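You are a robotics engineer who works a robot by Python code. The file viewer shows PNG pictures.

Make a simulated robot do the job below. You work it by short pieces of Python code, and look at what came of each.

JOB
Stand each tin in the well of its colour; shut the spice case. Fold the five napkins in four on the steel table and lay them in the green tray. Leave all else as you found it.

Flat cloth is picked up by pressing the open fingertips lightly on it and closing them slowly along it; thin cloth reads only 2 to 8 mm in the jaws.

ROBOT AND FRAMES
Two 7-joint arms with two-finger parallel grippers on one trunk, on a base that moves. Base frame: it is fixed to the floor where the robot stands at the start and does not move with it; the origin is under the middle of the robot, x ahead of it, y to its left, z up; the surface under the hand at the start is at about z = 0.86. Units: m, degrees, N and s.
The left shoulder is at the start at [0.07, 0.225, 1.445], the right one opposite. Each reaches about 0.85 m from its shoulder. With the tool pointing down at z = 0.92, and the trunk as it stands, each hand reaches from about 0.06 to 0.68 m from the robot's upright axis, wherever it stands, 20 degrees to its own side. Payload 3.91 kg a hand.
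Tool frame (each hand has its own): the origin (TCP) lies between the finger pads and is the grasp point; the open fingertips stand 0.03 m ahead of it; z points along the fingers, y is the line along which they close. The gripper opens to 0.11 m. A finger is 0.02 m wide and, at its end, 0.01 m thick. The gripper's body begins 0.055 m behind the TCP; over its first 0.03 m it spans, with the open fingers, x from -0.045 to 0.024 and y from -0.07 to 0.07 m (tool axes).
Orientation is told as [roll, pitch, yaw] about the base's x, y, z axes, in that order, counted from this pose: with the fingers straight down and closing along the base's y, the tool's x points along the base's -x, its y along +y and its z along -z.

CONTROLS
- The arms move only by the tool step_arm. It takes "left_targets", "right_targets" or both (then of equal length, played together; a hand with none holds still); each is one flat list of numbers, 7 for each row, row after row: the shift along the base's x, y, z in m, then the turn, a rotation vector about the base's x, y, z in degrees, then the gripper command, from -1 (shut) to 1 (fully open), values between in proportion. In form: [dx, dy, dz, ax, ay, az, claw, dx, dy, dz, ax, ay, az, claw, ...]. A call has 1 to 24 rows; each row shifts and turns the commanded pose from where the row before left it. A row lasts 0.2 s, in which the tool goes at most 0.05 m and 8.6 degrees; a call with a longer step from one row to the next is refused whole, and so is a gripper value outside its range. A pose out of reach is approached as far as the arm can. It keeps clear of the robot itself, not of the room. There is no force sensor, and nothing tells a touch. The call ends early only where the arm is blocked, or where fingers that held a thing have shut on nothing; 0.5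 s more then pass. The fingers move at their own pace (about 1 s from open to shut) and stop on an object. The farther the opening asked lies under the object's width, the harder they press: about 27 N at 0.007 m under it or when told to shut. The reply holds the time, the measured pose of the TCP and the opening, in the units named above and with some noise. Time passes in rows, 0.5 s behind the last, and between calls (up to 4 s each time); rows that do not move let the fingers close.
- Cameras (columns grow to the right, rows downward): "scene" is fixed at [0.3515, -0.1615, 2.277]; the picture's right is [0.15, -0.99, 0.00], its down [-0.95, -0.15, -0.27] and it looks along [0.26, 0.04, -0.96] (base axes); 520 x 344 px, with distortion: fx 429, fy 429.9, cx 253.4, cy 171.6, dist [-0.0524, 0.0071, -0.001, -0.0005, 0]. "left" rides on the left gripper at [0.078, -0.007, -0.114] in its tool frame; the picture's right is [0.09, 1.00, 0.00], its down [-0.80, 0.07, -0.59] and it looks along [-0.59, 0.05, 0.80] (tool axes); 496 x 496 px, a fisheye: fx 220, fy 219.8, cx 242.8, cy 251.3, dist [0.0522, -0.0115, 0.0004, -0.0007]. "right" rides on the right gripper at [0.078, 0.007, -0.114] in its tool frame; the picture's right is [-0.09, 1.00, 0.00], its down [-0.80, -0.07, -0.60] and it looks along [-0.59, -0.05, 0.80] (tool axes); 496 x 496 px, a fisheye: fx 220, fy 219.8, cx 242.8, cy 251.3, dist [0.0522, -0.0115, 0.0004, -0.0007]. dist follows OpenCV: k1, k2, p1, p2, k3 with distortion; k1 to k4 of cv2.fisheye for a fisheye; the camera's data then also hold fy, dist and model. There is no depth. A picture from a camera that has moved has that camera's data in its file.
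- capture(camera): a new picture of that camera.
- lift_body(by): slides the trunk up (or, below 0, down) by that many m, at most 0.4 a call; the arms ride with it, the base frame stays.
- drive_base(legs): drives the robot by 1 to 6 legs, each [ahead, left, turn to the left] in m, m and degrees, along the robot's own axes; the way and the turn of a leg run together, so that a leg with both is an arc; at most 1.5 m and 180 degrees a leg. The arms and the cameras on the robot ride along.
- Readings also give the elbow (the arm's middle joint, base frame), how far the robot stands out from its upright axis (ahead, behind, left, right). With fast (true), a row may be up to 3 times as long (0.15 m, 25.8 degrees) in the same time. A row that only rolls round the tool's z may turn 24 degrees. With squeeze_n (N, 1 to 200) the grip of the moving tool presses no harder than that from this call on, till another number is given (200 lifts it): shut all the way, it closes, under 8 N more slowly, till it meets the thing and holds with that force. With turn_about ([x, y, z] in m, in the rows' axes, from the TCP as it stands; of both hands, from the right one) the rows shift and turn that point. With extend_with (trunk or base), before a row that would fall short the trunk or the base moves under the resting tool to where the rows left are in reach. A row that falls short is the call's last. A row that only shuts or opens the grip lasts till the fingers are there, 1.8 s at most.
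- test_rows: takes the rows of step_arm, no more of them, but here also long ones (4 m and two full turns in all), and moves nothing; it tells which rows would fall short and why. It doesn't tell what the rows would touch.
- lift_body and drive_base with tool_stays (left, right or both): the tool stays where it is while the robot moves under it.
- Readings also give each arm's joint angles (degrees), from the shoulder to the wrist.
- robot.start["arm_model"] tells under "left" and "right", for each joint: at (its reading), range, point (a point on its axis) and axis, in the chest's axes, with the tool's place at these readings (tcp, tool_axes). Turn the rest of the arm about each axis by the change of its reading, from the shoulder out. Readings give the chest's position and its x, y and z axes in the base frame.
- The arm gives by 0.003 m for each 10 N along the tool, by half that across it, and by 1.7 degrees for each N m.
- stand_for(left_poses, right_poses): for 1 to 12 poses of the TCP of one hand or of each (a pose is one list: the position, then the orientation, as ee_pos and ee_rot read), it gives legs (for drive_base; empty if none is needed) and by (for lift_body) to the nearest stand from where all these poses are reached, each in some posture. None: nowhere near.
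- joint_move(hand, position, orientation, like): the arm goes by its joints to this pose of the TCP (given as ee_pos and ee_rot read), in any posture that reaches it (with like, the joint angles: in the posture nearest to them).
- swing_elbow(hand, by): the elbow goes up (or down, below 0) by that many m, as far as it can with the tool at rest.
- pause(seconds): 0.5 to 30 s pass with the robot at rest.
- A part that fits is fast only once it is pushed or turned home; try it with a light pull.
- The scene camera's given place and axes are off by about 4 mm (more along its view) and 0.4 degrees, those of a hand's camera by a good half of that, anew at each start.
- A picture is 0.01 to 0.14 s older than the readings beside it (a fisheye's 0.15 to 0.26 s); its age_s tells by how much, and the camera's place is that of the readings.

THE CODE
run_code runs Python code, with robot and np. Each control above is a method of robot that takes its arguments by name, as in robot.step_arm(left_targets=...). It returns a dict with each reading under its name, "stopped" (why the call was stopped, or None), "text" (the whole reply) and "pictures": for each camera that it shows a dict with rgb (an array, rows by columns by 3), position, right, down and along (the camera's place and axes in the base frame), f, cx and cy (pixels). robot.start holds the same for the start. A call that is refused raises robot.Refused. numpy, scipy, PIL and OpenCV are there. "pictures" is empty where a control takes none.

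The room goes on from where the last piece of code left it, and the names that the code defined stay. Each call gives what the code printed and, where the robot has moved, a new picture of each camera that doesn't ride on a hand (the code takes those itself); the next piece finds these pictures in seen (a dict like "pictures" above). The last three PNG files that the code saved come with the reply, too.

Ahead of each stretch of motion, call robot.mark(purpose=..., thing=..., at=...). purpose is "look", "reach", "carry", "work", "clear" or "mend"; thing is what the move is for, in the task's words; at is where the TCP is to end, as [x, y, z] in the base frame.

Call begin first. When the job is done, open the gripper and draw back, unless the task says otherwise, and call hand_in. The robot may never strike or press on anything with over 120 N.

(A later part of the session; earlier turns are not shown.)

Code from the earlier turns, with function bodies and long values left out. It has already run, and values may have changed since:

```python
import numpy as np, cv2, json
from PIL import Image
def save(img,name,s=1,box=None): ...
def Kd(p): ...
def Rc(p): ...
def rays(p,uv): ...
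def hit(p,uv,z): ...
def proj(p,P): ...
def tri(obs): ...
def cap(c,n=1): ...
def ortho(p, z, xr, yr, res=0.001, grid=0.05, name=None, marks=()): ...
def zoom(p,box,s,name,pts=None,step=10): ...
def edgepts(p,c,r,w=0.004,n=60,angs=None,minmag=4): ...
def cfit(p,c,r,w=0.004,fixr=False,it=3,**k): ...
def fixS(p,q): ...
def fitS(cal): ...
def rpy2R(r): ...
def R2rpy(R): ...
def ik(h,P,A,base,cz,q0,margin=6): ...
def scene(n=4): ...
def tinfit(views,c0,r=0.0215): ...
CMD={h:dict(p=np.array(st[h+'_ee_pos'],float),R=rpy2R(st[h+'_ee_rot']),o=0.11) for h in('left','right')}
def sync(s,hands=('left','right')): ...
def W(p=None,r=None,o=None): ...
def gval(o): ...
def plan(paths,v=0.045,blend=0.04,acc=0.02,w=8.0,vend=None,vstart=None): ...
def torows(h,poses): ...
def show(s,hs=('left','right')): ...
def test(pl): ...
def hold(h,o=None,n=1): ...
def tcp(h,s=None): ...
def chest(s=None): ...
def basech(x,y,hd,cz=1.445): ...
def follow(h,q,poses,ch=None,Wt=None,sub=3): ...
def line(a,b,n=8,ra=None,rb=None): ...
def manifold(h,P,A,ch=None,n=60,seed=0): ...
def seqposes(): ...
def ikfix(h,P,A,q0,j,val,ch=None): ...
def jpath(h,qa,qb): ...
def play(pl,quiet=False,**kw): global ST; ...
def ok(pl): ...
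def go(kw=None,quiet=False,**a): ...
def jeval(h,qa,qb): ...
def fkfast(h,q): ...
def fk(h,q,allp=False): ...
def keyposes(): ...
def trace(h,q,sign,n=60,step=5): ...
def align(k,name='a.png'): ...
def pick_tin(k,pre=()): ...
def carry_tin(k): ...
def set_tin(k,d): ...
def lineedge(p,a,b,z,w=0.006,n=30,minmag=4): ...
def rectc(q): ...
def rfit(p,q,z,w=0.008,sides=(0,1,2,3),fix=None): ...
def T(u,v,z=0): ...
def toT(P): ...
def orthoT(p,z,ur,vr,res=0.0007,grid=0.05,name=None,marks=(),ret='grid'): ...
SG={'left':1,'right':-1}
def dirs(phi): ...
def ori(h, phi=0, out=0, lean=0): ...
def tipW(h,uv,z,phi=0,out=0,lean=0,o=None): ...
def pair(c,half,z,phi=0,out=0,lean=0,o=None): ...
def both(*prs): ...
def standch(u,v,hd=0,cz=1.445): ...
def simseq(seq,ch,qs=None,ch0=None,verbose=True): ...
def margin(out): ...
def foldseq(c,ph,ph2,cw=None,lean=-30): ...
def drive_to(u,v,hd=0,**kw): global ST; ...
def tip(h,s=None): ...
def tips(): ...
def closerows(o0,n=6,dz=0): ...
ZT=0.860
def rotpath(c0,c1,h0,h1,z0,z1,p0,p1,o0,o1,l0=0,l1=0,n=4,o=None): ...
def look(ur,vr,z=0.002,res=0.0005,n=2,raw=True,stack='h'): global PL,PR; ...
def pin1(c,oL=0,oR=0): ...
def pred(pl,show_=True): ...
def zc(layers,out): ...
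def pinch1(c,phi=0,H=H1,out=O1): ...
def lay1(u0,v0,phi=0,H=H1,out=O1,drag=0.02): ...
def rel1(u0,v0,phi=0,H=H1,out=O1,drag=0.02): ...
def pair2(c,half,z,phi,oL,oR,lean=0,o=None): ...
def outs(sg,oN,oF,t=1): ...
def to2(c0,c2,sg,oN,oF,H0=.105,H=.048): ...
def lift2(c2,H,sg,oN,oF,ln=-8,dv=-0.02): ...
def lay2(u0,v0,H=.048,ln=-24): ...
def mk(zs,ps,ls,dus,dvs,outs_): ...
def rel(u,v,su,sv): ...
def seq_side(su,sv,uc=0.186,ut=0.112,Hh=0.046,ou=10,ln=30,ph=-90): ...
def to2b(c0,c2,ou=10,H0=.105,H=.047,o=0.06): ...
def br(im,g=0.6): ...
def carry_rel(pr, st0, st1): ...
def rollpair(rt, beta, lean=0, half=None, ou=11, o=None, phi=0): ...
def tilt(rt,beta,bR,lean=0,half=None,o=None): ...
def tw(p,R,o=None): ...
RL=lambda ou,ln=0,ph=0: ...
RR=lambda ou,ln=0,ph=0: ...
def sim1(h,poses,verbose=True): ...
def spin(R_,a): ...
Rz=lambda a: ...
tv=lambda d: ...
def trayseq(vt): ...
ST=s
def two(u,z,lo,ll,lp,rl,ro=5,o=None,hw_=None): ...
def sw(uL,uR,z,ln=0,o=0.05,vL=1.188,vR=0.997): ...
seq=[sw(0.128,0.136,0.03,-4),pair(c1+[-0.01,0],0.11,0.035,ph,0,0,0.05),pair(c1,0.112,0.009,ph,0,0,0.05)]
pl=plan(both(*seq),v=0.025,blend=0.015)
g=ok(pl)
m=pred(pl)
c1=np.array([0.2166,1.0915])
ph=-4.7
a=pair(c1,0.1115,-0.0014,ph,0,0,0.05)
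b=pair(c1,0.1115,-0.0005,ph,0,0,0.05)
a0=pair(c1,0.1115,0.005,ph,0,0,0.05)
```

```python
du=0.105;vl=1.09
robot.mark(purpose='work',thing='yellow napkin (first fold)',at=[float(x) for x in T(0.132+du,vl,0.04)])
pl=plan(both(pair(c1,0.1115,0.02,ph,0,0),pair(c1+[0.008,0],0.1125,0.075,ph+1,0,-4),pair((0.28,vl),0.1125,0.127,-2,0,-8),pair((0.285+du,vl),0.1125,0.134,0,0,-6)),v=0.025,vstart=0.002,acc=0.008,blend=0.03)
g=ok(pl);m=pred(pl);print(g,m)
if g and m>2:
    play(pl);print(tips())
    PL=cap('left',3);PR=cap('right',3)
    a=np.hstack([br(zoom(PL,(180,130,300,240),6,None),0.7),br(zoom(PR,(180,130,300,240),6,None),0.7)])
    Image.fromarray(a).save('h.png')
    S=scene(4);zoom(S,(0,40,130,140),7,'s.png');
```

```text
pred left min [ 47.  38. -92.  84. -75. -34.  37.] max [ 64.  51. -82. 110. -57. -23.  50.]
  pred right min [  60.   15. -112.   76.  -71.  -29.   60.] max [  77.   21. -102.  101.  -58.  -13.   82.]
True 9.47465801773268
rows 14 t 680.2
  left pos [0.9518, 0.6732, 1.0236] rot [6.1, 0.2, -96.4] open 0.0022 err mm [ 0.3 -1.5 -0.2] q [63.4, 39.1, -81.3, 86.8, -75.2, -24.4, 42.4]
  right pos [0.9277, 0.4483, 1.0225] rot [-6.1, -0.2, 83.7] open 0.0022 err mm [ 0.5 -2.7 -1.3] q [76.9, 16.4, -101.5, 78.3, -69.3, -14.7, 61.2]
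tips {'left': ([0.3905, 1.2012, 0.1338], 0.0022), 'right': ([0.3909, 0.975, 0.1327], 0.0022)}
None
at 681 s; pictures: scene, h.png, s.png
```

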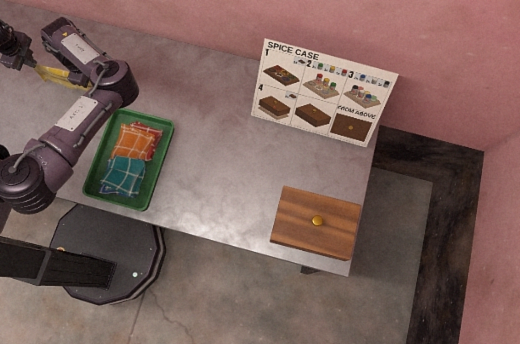

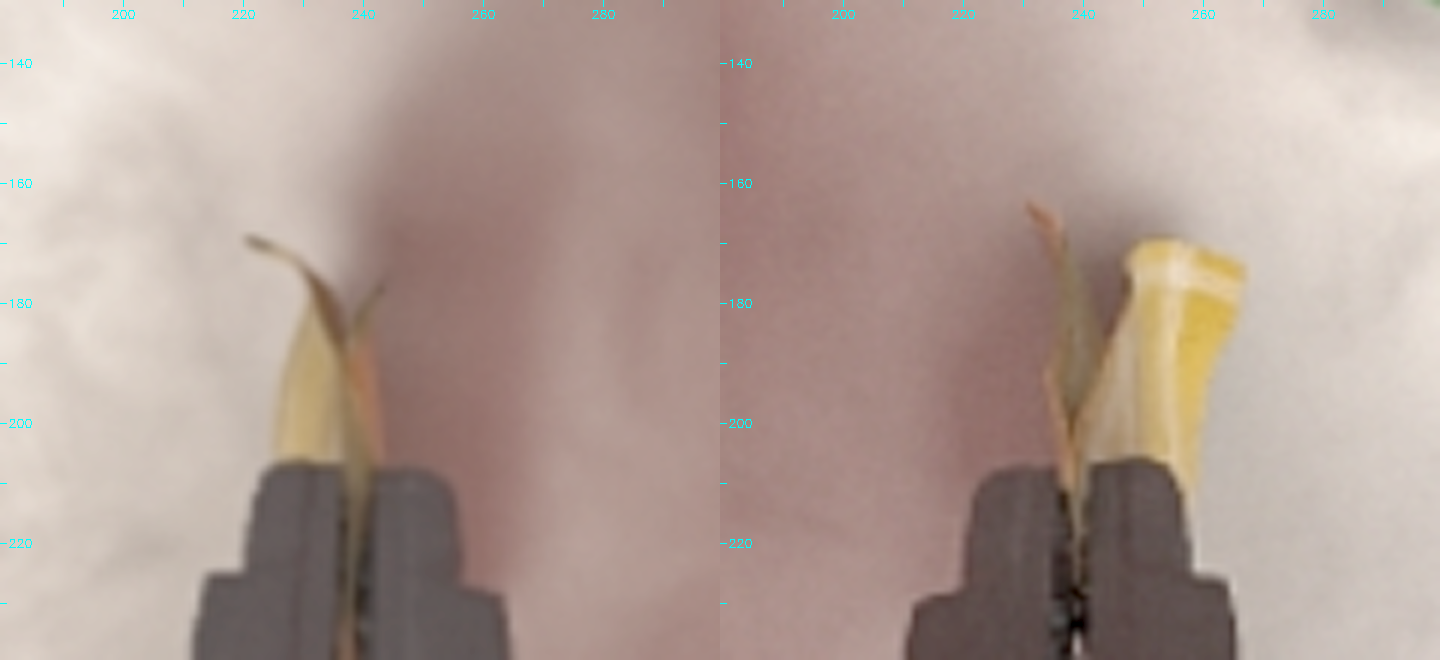

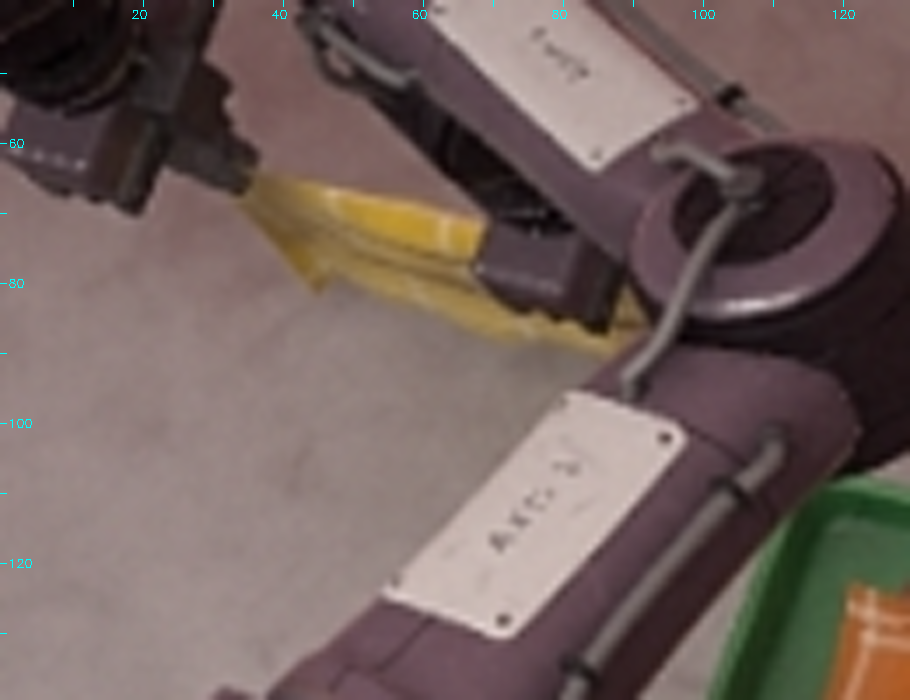

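```python
pl=plan(both(pair((0.302+du,vl),0.1125,0.112,0,0,-5),pair((0.235+du,vl),0.1125,0.088,0,0,-14),pair((0.18+du,vl),0.1125,0.052,0,0,-26),pair((0.132+du,vl),0.1125,0.0155,0,0,-34)),v=0.022,blend=0.015)
g=ok(pl);m=pred(pl);print(g,m)
if g and m>3:
    play(pl)
    print(tips())
    look((0.15,0.43),(0.93,1.26),res=0.0006)
    S=scene(6);orthoT(S,0.003,(0.15,0.45),(0.92,1.28),0.0005,name='s.png');
```

```text
pred left min [  45.   37. -121.   80.  -73.  -55.    0.] max [ 63.  55. -82. 110.  23. -23.  40.]
  pred right min [  62.   13. -129.   71.  -68.  -66.   57.] max [  76.   20. -102.   99.  -34.  -13.   70.]
True 10.62479901686163
rows 12 t 683.6
  left pos [0.7862, 0.6909, 0.8999] rot [33.9, 0.0, -96.1] open 0.0022 err mm [ 0.4 -1.8 -0.5] q [45.9, 50.3, -122.0, 107.7, 23.4, -55.5, 0.8]
  right pos [0.7626, 0.466, 0.8989] rot [-33.9, -0.2, 83.8] open 0.002 err mm [ 1.1 -3.  -1.5] q [62.1, 14.6, -130.3, 98.4, -31.6, -66.1, 69.3]
tips {'left': ([0.2375, 1.2008, 0.015], 0.0022), 'right': ([0.2384, 0.9747, 0.014], 0.002)}
None
at 684 s; pictures: scene, o.png, h.png, s.png
```

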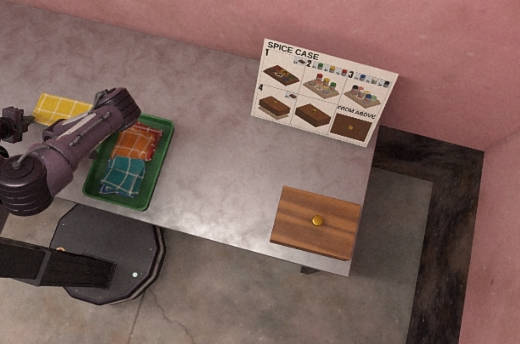

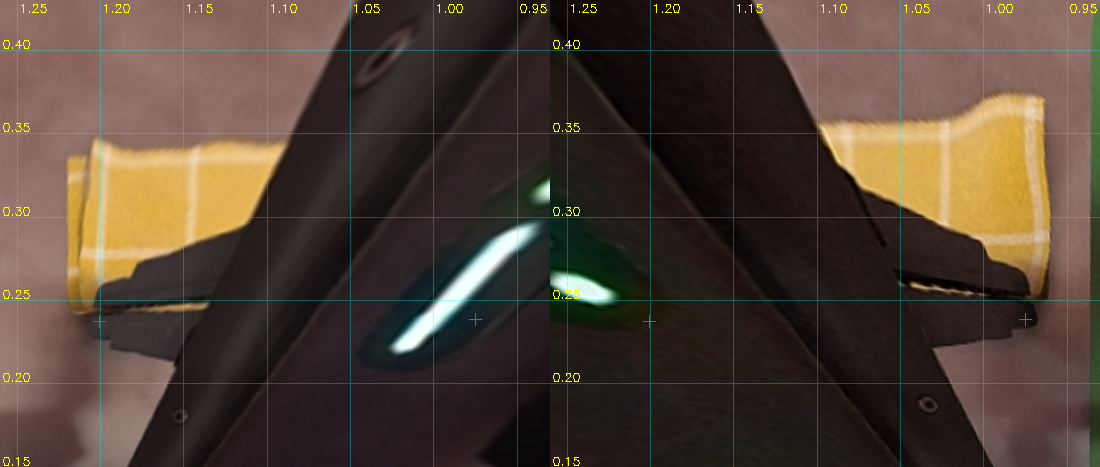

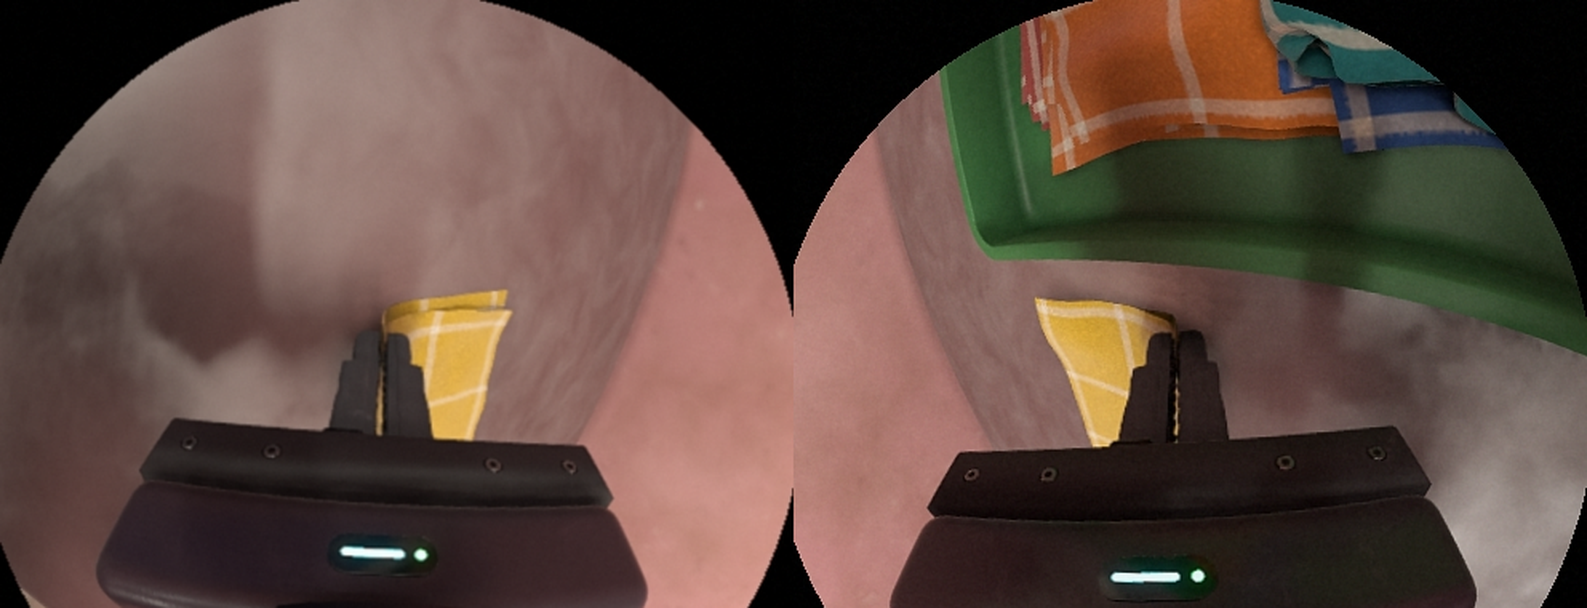

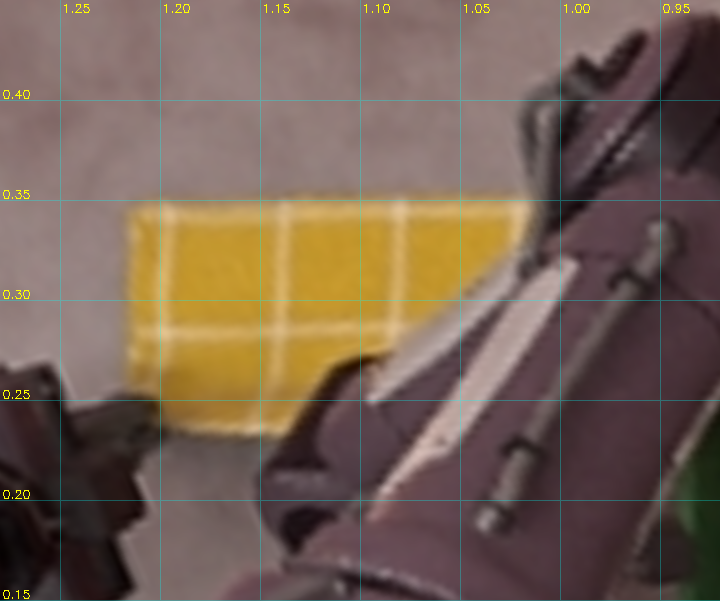

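```python
c2=np.array([0.282,1.085]);Hh=0.047
robot.mark(purpose='clear',thing='yellow napkin',at=[float(x) for x in T(0.10+du,vl,0.08)])
play({h:hold(h,0.024,1) for h in SG},True)
seq=[pair((0.097+du,vl),0.1125,.019,0,0,-34), pair((0.10+du,vl),.105,.055,0,0,-22,0.05), *to2b((0.10+du,vl),c2,o=0.054)]
pl=plan(both(*seq),v=0.03,blend=0.02)
g=ok(pl);m=pred(pl);print(g,m)
if g and m>2:
    robot.mark(purpose='reach',thing='yellow napkin (middle line, second fold)',at=[float(x) for x in T(c2[0],c2[1],0.07)])
    play(pl)
    print(tips())
    look((0.175,0.395),(0.94,1.25),res=0.0005)
```

```text
pred left min [  43.   11. -125.   60.  -69.  -57.  -40.] max [ 66.  58. -92. 118.  28.  -4.  24.]
  pred right min [  29.    5. -129.   79.  -74.  -69.   69.] max [ 60.  23. -68. 105. -33. -54. 133.]
True 9.766953038622404
rows 16 t 688.4
  left pos [0.8868, 0.5608, 0.9296] rot [0.1, -10.1, 173.5] open 0.0527 err mm [ 0.4 -2.8  0.1] q [64.5, 11.9, -99.8, 60.8, -71.3, -7.1, -41.3]
  right pos [0.7829, 0.5721, 0.9281] rot [0.1, -9.9, -6.6] open 0.054 err mm [ 0.3 -2.7 -1.4] q [31.7, 5.9, -72.0, 79.8, -69.3, -66.1, 138.5]
tips {'left': ([0.3296, 1.0823, 0.0401], 0.0527), 'right': ([0.2355, 1.0823, 0.0385], 0.054)}
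None
at 688 s; pictures: scene, o.png, h.png
```

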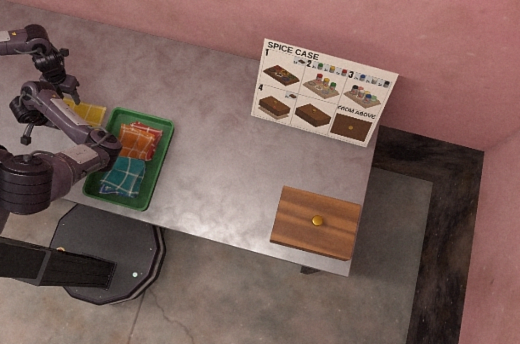

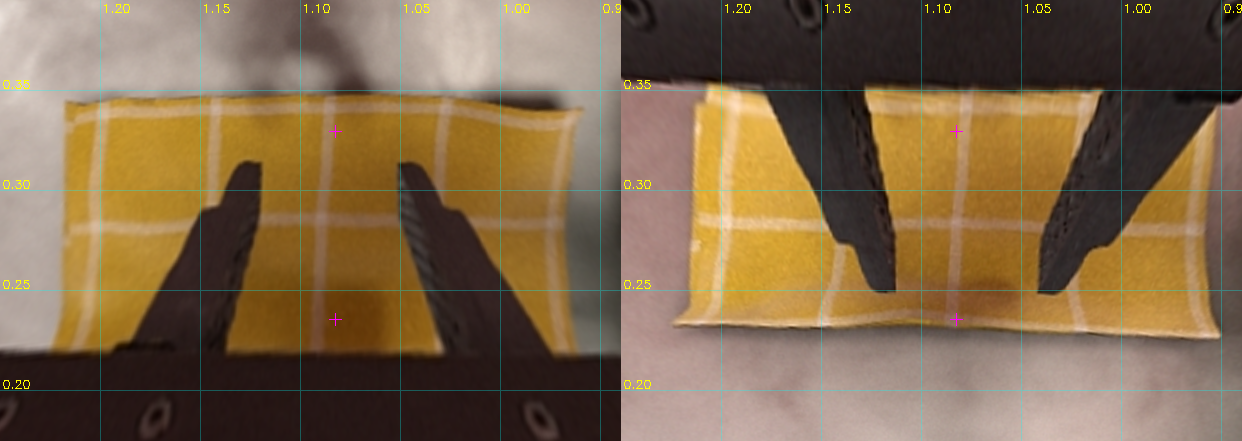

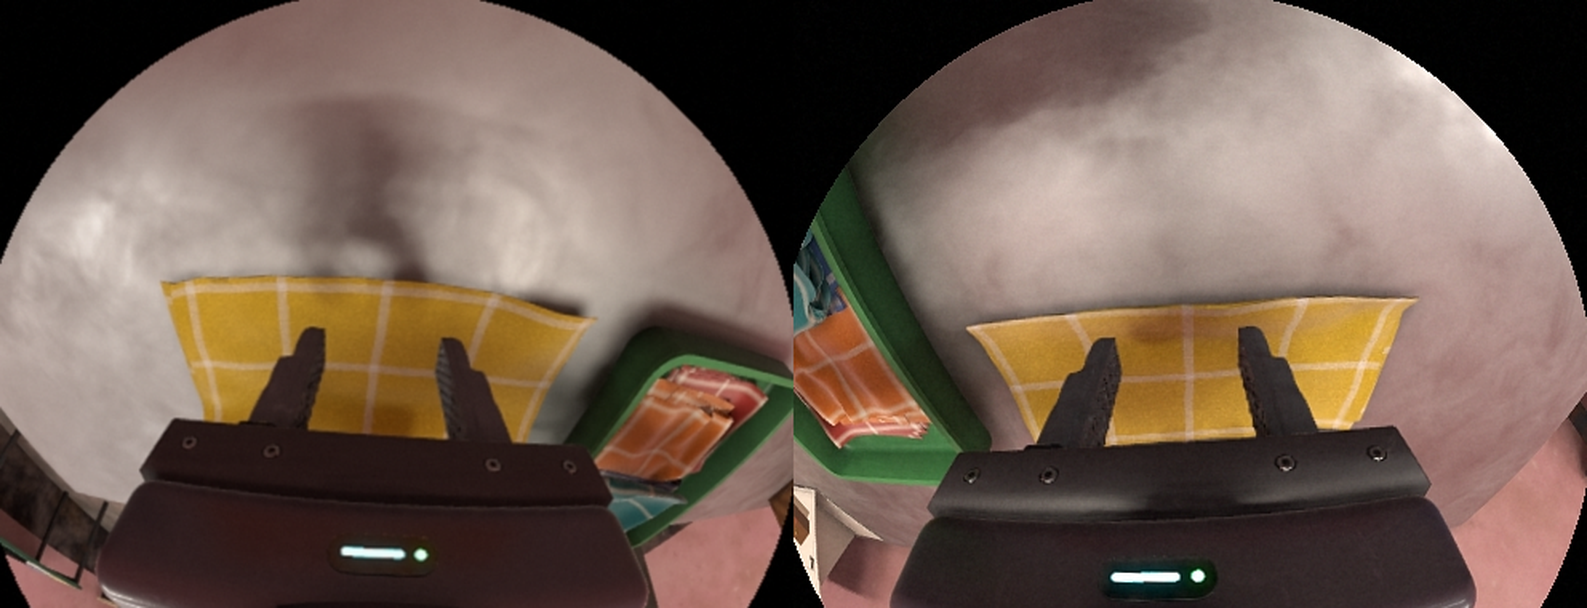

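```python
sync(ST)
c2=np.array([0.2815,1.0862]);Hh=0.0455;ph=-92.7
zp=zc(2,10)-0.004
A0=pair(c2,Hh,0.012,ph,10,0,0.054);A1=pair(c2,Hh,zp,ph,10,0,0.054)
R0=tipW('right',(0.249,1.0878),0.013,ph,11,0,0.054);R1=tipW('right',(0.241,1.0882),0.007,ph,10,0,0.054)
go(left=[A0['left'],A1['left'],A1['left'],A1['left']],right=[tipW('right',(0.246,1.087),0.028,ph,12,0,0.054),R0,R1,A1['right']],v=0.01,blend=0.004,quiet=True)
print(tips())
look((0.195,0.375),(1.0,1.19),res=0.0004)
```

```text
tips {'left': ([0.3274, 1.0838, 0.0038], 0.0527), 'right': ([0.2373, 1.089, 0.0031], 0.054)}
None
at 690 s; pictures: scene, o.png, h.png
```

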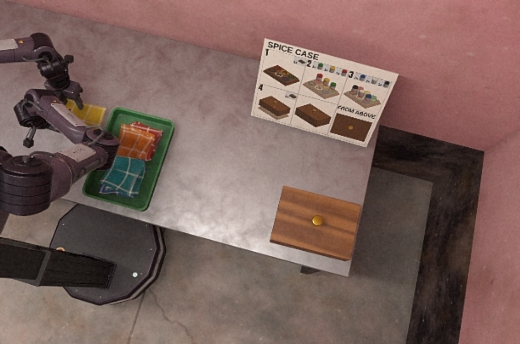

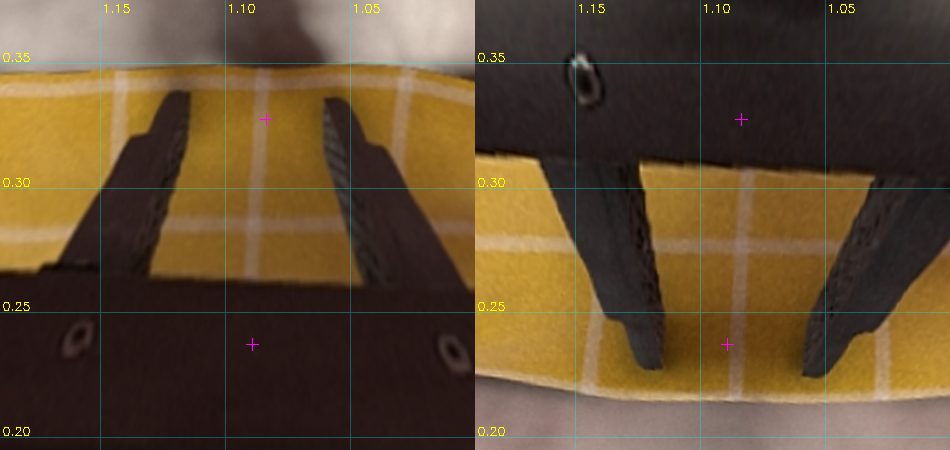

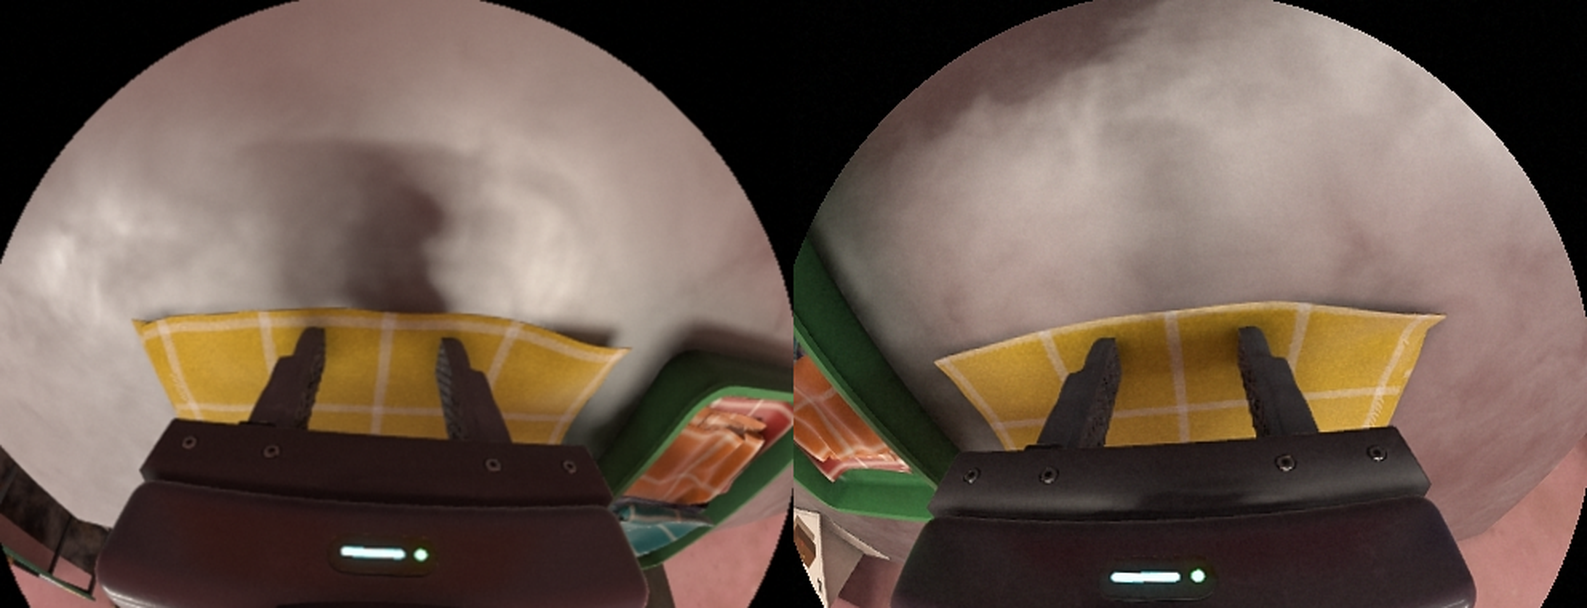

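```python
play({h:[(CMD[h]['p'],CMD[h]['R'],o) for o in (0.049,0.044,0.040)] for h in SG},True,squeeze_n=25)
print(tips())
PL=cap('left',3);PR=cap('right',3)
Image.fromarray(np.hstack([br(zoom(PL,(160,160,320,270),5,None),0.7),br(zoom(PR,(160,160,320,270),5,None),0.7)])).save('h.png')
```

```text
tips {'left': ([0.3275, 1.0827, 0.0038], 0.0392), 'right': ([0.2372, 1.089, 0.0032], 0.0392)}
None
at 692 s; pictures: scene, h.png
```

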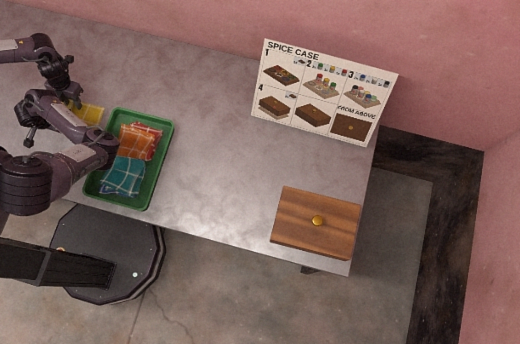

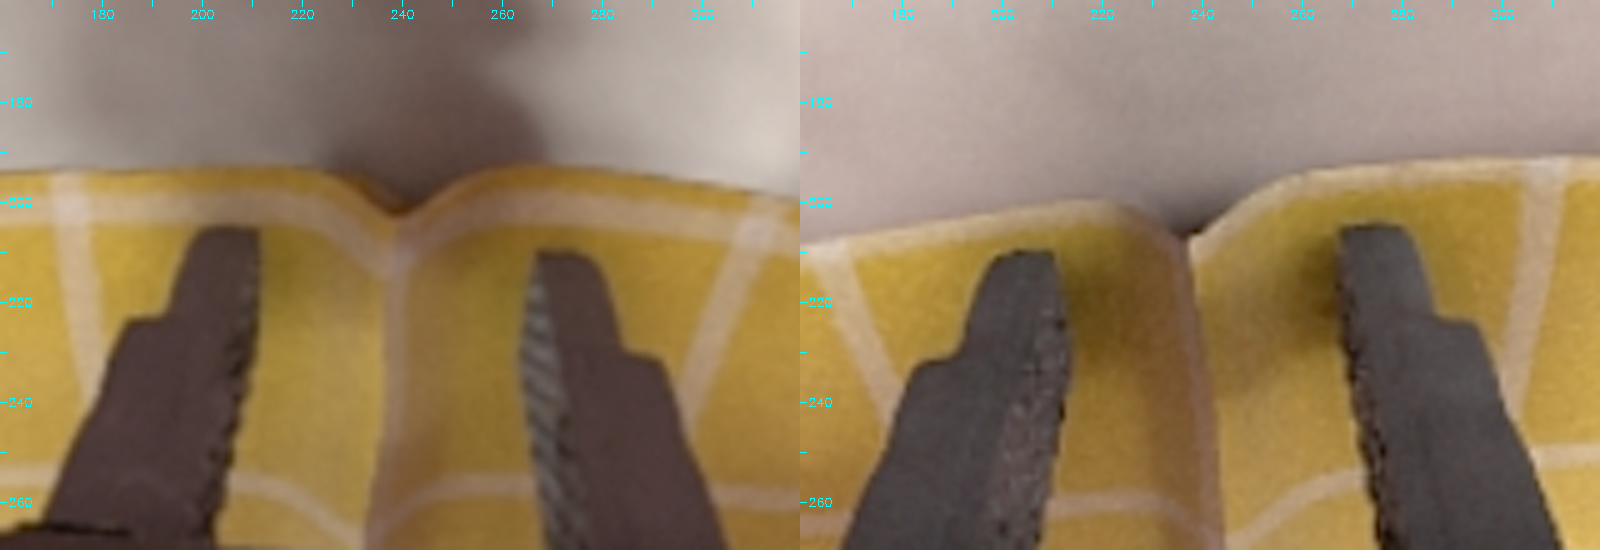

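```python
play(closerows(0.040,4),True)
print(tips())
PL=cap('left',3);PR=cap('right',3)
a=np.hstack([br(zoom(PL,(160,160,320,250),5,None),0.7),br(zoom(PR,(160,160,320,250),5,None),0.7)])
Image.fromarray(a).save('o.png')
if max(ST['left_opening'],ST['right_opening'])<0.008 and min(ST['left_opening'],ST['right_opening'])>0.0015:
    robot.mark(purpose='work',thing='yellow napkin (second fold)',at=[float(x) for x in T(0.13+du,1.074,0.05)])
    go(**both(pair(c2,Hh,0.032,-90,10,0)),v=0.02,vstart=0.002,acc=0.008,quiet=True)
    print(tips())
    PL=cap('left',3);PR=cap('right',3)
    a=np.hstack([br(zoom(PL,(120,130,360,290),3.3,None),0.7),br(zoom(PR,(120,130,360,290),3.3,None),0.7)])
    Image.fromarray(a).save('h.png')
```

```text
tips {'left': ([0.3279, 1.0831, 0.0038], 0.0058), 'right': ([0.2369, 1.0895, 0.0032], 0.0041)}
None
tips {'left': ([0.3269, 1.0866, 0.0321], 0.0022), 'right': ([0.236, 1.0858, 0.0321], 0.004)}
None
at 703 s; pictures: scene, o.png, h.png
```

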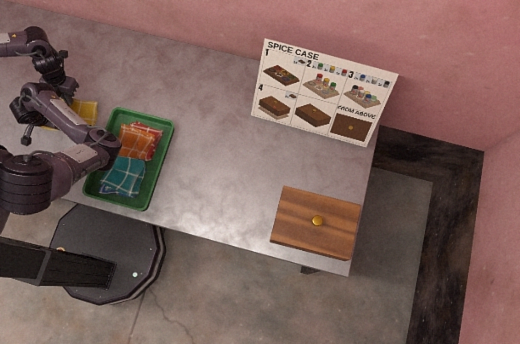

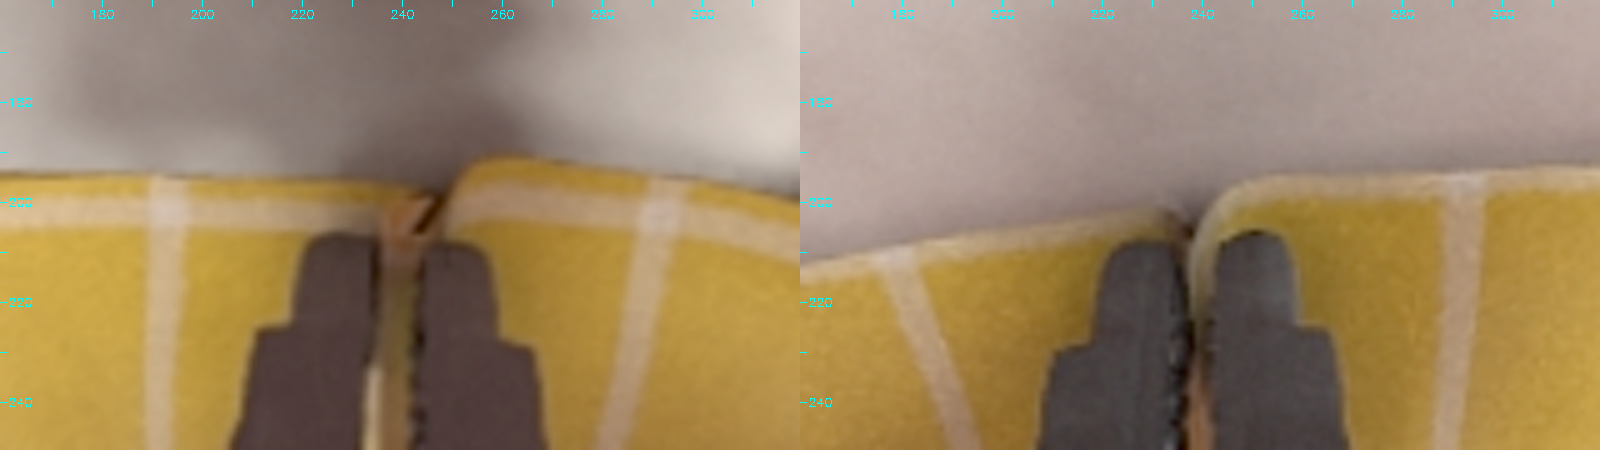

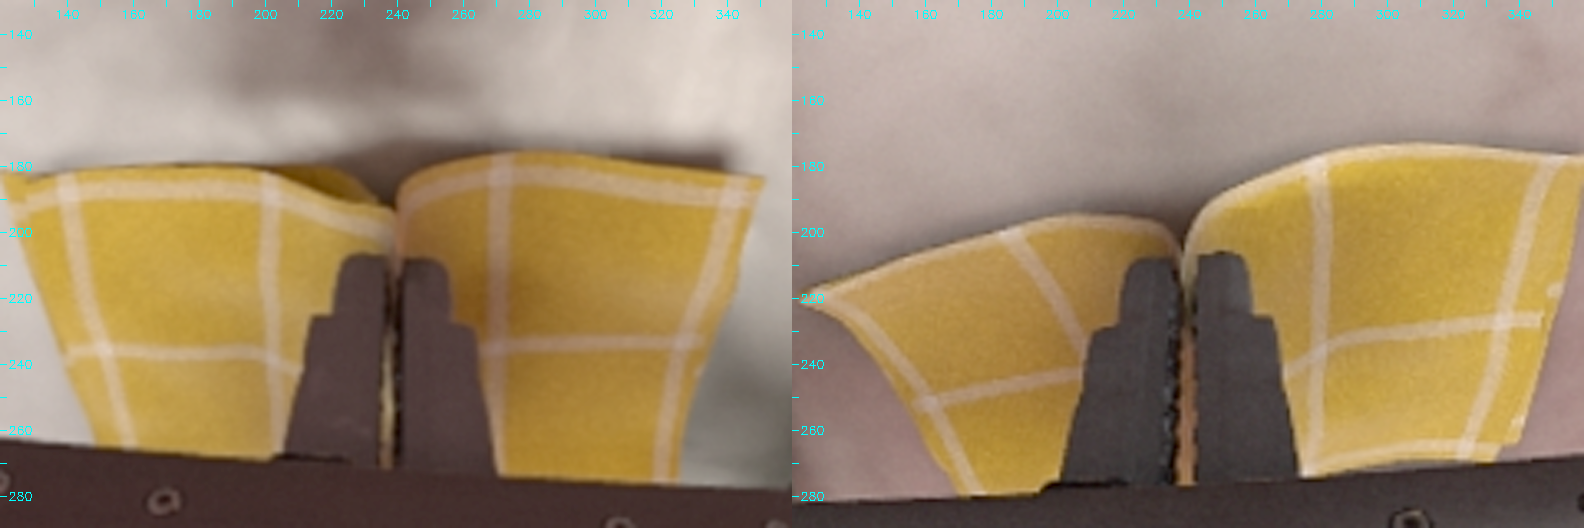

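```python
PL=cap('left',8);PR=cap('right',4)
Image.fromarray(br(zoom(PL,(190,160,290,230),12,None),0.8)).save('h.png')
for z in (0.0,0.01,0.02,0.03):
    print(z,proj(PL,T(0.34,1.087,z)).round(1),proj(PL,T(0.348,1.087,z)).round(1))
a=orthoT(PL,0.002,(0.18,0.39),(0.96,1.22),0.0004,marks=[tip(h) for h in SG]);b=orthoT(PR,0.002,(0.18,0.39),(0.96,1.22),0.0004,marks=[tip(h) for h in SG])
Image.fromarray(br(np.hstack([a,b]),0.8)).save('o.png')
```

```text
0.0 [245.  183.6] [245.9 174.9]
0.01 [244.9 189.7] [245.8 180.8]
0.02 [244.7 196.5] [245.8 187.3]
0.03 [244.6 204. ] [245.6 194.5]
at 703 s; pictures: h.png, o.png
```

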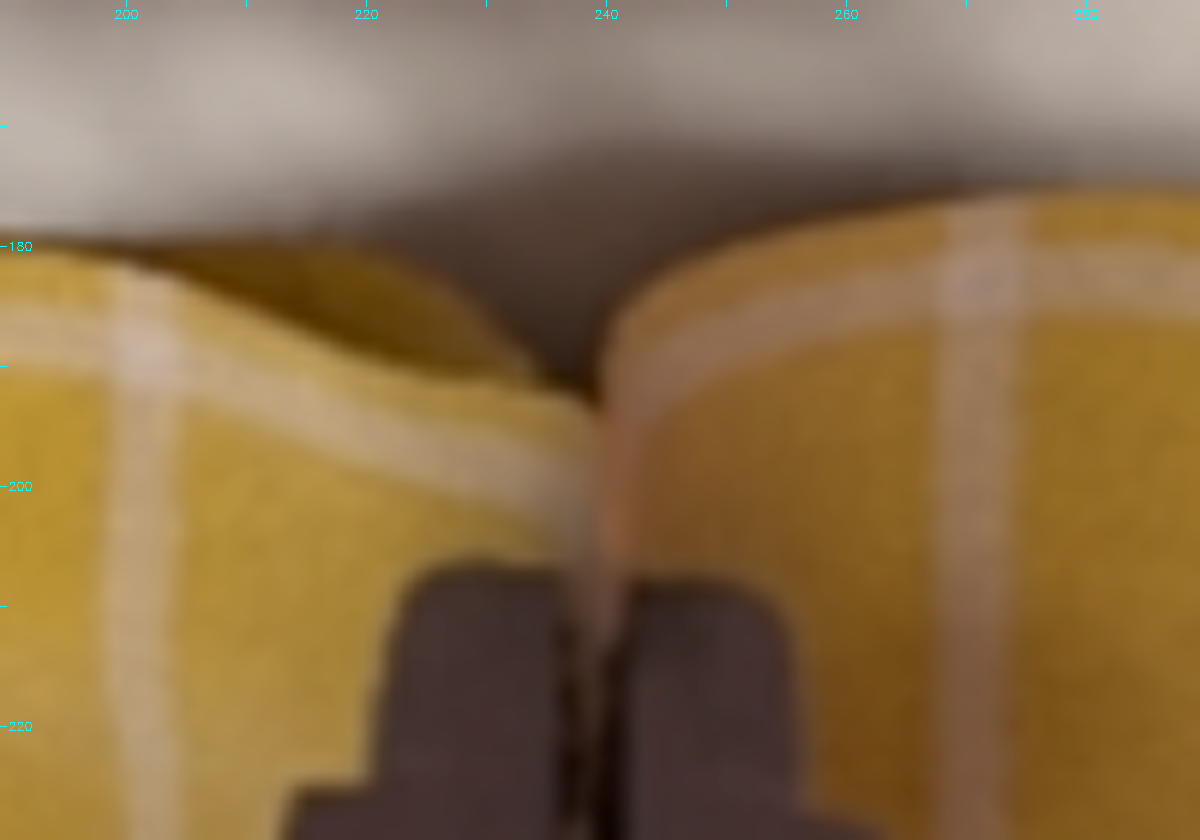

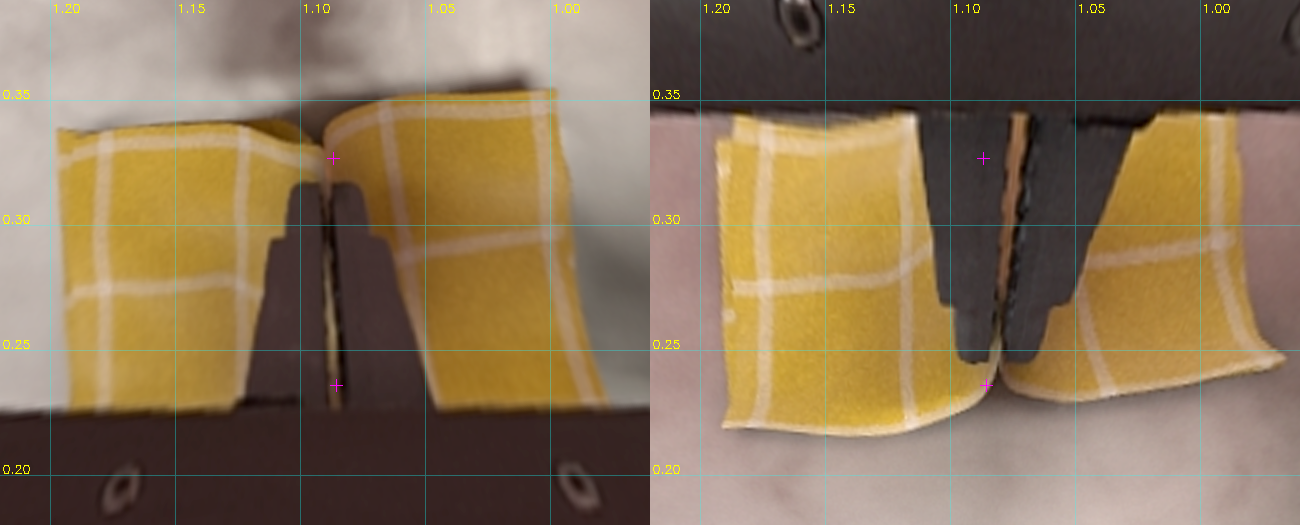

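```python
go(**both(*mk([.062],[-80],[-1],[.006],[-.002],[10])),v=0.015,vstart=0.003,acc=0.008,quiet=True)
print(tips())
PL=cap('left',4);PR=cap('right',3)
a=np.hstack([br(zoom(PL,(170,140,310,250),5.6,None),0.7),br(zoom(PR,(170,140,310,250),5.6,None),0.7)])
Image.fromarray(a).save('h.png')
```

```text
tips {'left': ([0.3326, 1.0928, 0.0617], 0.0022), 'right': ([0.2432, 1.0761, 0.0619], 0.004)}
None
at 705 s; pictures: scene, h.png
```

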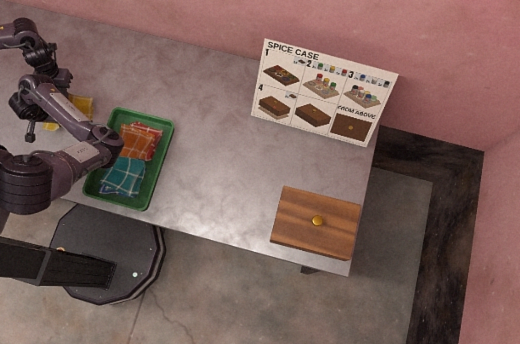

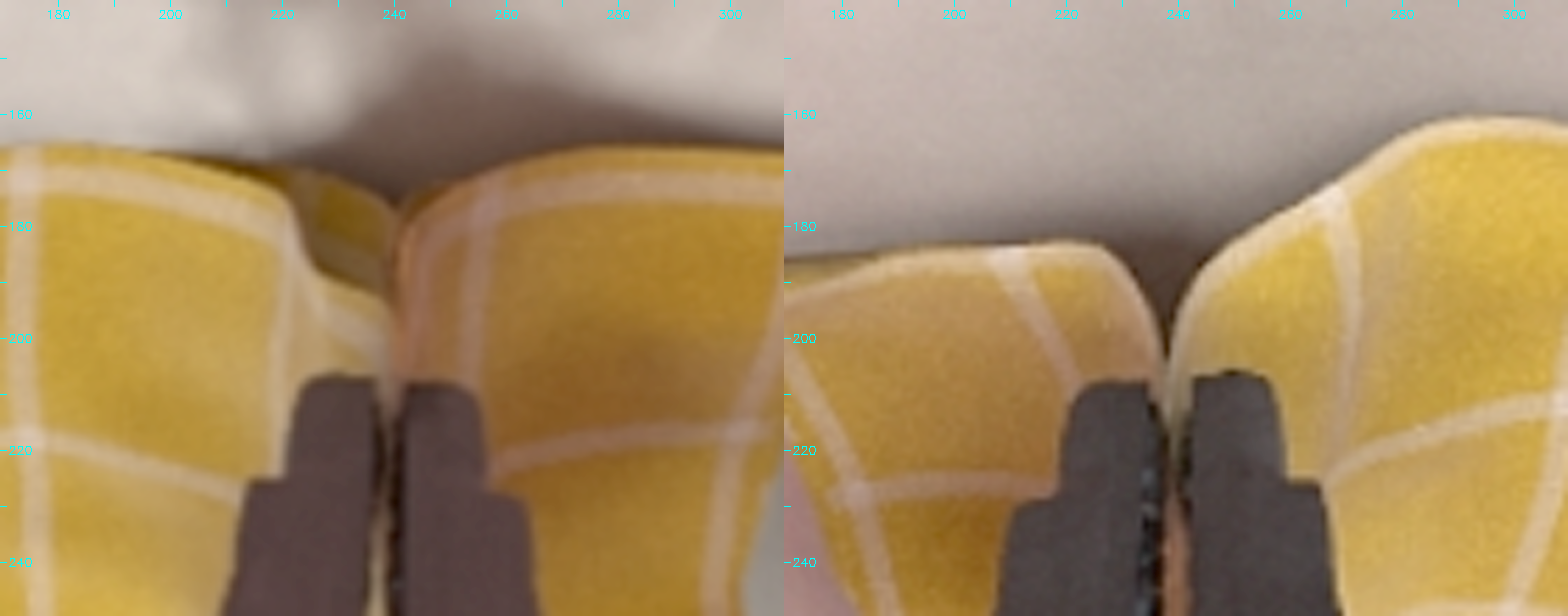

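```python
for z in (0.0,0.01,0.02,0.03,0.04):
    print(z,toT(hit(PL,(225,171),ZT+z)).round(3),toT(hit(PL,(221,176),ZT+z)).round(3),toT(hit(PL,(240,177),ZT+z)).round(3))
a=orthoT(PL,0.002,(0.18,0.40),(0.97,1.21),0.0004,marks=[tip(h) for h in SG]);b=orthoT(PR,0.002,(0.18,0.40),(0.97,1.21),0.0004,marks=[tip(h) for h in SG])
Image.fromarray(br(np.hstack([a,b]),0.8)).save('o.png')
```

```text
0.0 [0.338 1.112 0.   ] [0.332 1.115 0.   ] [0.335 1.097 0.   ]
0.01 [0.343 1.112 0.01 ] [0.337 1.115 0.01 ] [0.34  1.098 0.01 ]
0.02 [0.348 1.113 0.02 ] [0.342 1.115 0.02 ] [0.345 1.099 0.02 ]
0.03 [0.352 1.113 0.03 ] [0.347 1.115 0.03 ] [0.35 1.1  0.03]
0.04 [0.357 1.114 0.04 ] [0.353 1.116 0.04 ] [0.355 1.102 0.04 ]
at 705 s; pictures: o.png
```

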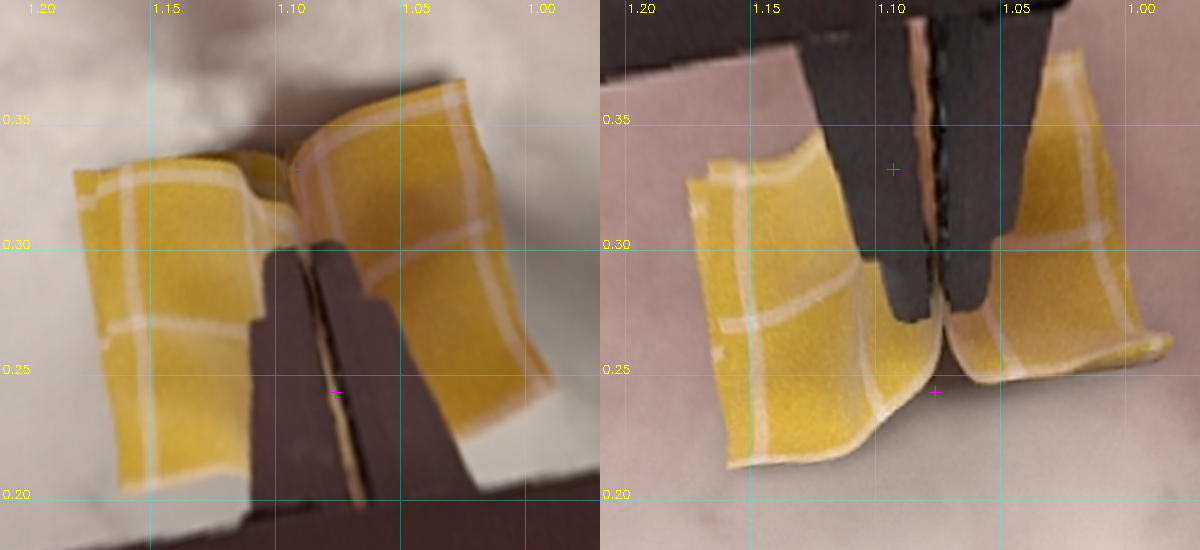

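```python
seq=mk([.09,.12,.136],[-58,-30,0],[-2,-4,-7],[.03,.07,.105],[-.005,-.01,-.012],[10,11,11])
pl=plan(both(*seq),v=0.022,vstart=0.003,acc=0.008,blend=0.02)
g=ok(pl);m=pred(pl);print(g,m)
if g and m>2:
    play(pl,True)
    print(tips())
    PL=cap('left',3);PR=cap('right',3)
    a=np.hstack([br(zoom(PL,(180,130,300,240),6.4,None),0.7),br(zoom(PR,(180,130,300,240),6.4,None),0.7)])
    Image.fromarray(a).save('h.png')
    S=scene(6);zoom(S,(10,40,110,120),9,'s.png');
```

```text
pred left min [ 58.  18. -95.  66. -74. -22. -31.] max [ 65.  35. -75.  86. -70.  -8.  40.]
  pred right min [ 35.   7. -74.  76. -79. -63.  45.] max [ 58.  17. -71.  86. -73. -29. 132.]
True 4.743575787348007
tips {'left': ([0.387, 1.1202, 0.1358], 0.0022), 'right': ([0.3872, 1.029, 0.1357], 0.0038)}
None
at 708 s; pictures: scene, h.png, s.png
```

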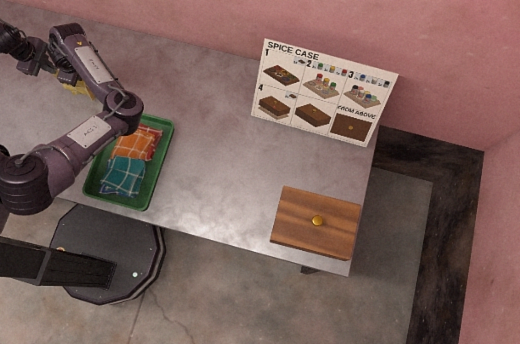

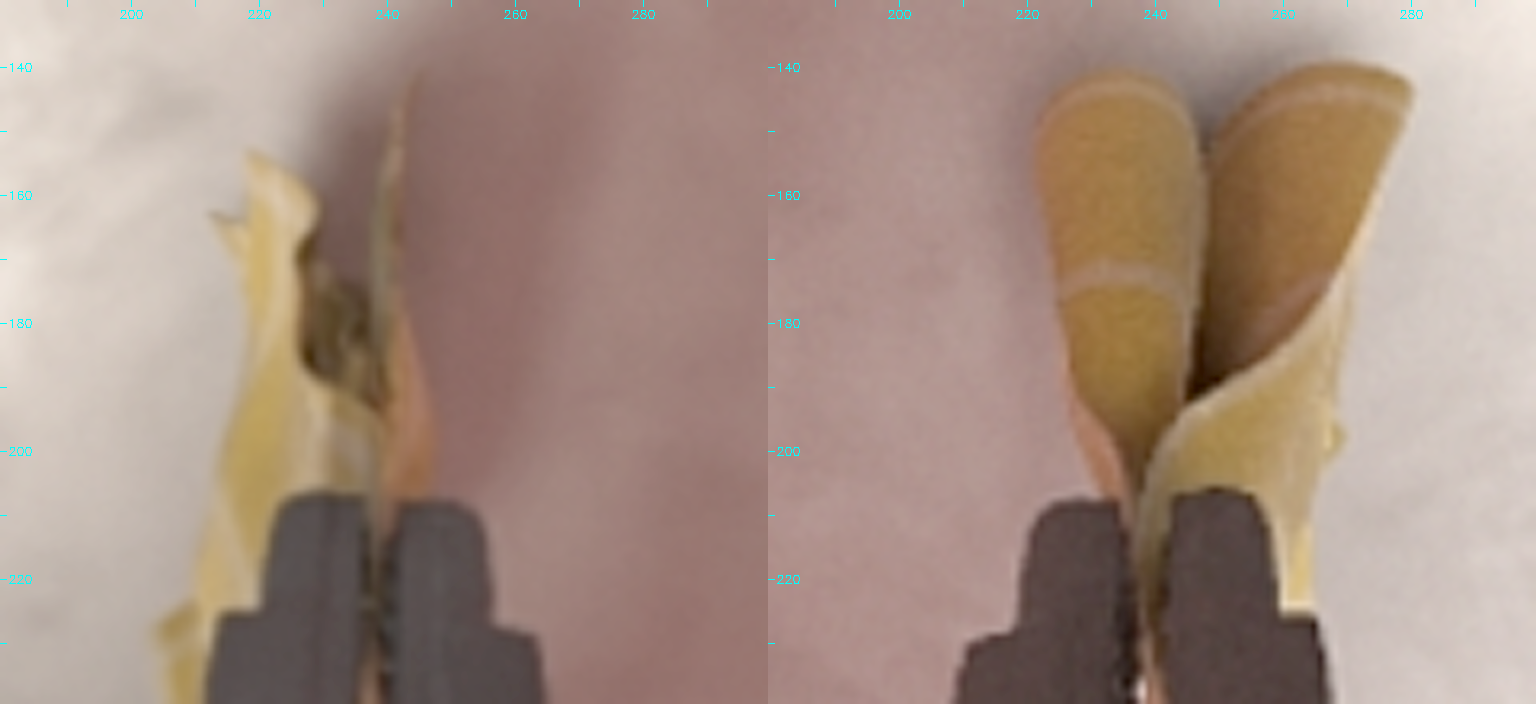

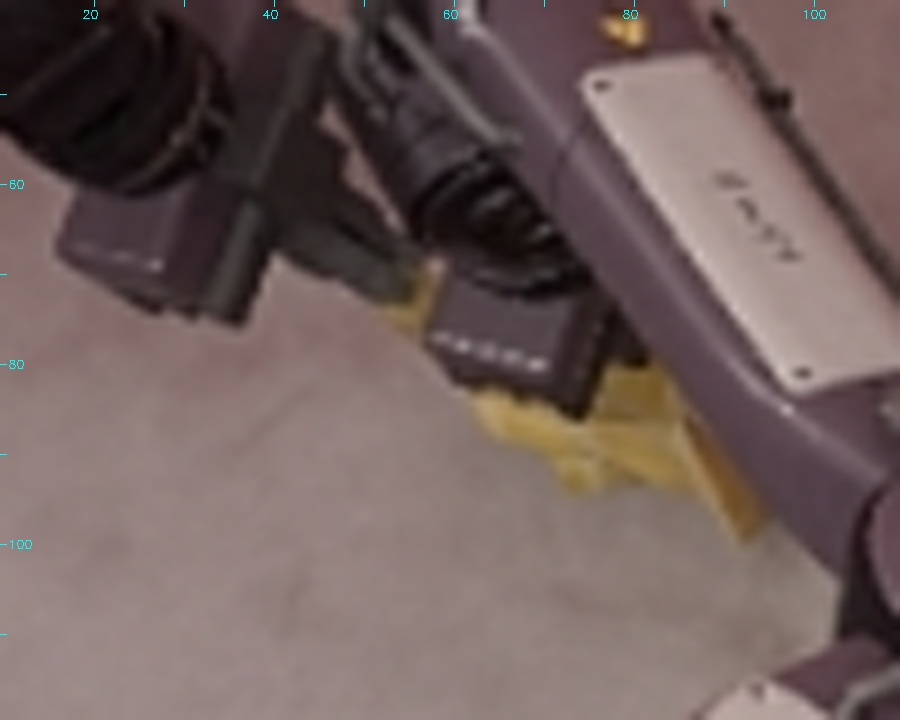

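```python
PL=cap('left',6);PR=cap('right',6);S=scene(8)
Image.fromarray(br(zoom(PL,(195,135,265,240),10,None),0.6)).save('h.png')
for k,o in {'a':[(S,(73,94.5)),(PL,(212,163))],'b':[(S,(64,88)),(PL,(218,152))],'b2':[(S,(73,94.5)),(PL,(218,152))],'c':[(S,(93,100)),(PR,(280,143))],'d':[(S,(62,85)),(PL,(244,141))],'e':[(S,(64,88)),(PL,(212,163))]}.items():
    X,res=tri(o);print(k,toT(X).round(4),np.array(res).tolist())
for nm,px in [('inner near',(212,163)),('outer near',(218,152)),('outer far',(244,141)),('inner fold',(233,178))]:
    print(nm,[toT(hit(PL,px,ZT+z)).round(3).tolist() for z in (0.0,0.03,0.06,0.09)])
Image.fromarray(br(zoom(S,(40,60,105,110),14,None),0.8)).save('s.png')
```

```text
a [0.3663 1.1011 0.0002] [[-0.5, 0.7], [2.3, 0.9]]
b [0.3728 1.1273 0.0269] [[-0.5, 0.7], [2.5, 0.9]]
b2 [ 0.3729  1.11   -0.0162] [[-0.3, 0.5], [1.5, 0.6]]
c [0.3578 1.008  0.0291] [[-0.4, -0.0], [-0.4, -1.1]]
d [0.393  1.1417 0.0202] [[0.7, -1.4], [-4.8, -1.6]]
e [0.3672 1.1196 0.0404] [[-0.6, 0.9], [3.3, 1.2]]
inner near [[0.363, 1.102, 0.0], [0.364, 1.116, 0.03], [0.364, 1.13, 0.06], [0.364, 1.144, 0.09]]
outer near [[0.371, 1.117, 0.0], [0.37, 1.13, 0.03], [0.369, 1.142, 0.06], [0.369, 1.154, 0.09]]
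outer far [[0.401, 1.133, 0.0], [0.397, 1.144, 0.03], [0.393, 1.154, 0.06], [0.389, 1.165, 0.09]]
inner fold [[0.391, 1.081, 0.0], [0.388, 1.097, 0.03], [0.385, 1.114, 0.06], [0.382, 1.13, 0.09]]
at 708 s; pictures: h.png, s.png
```

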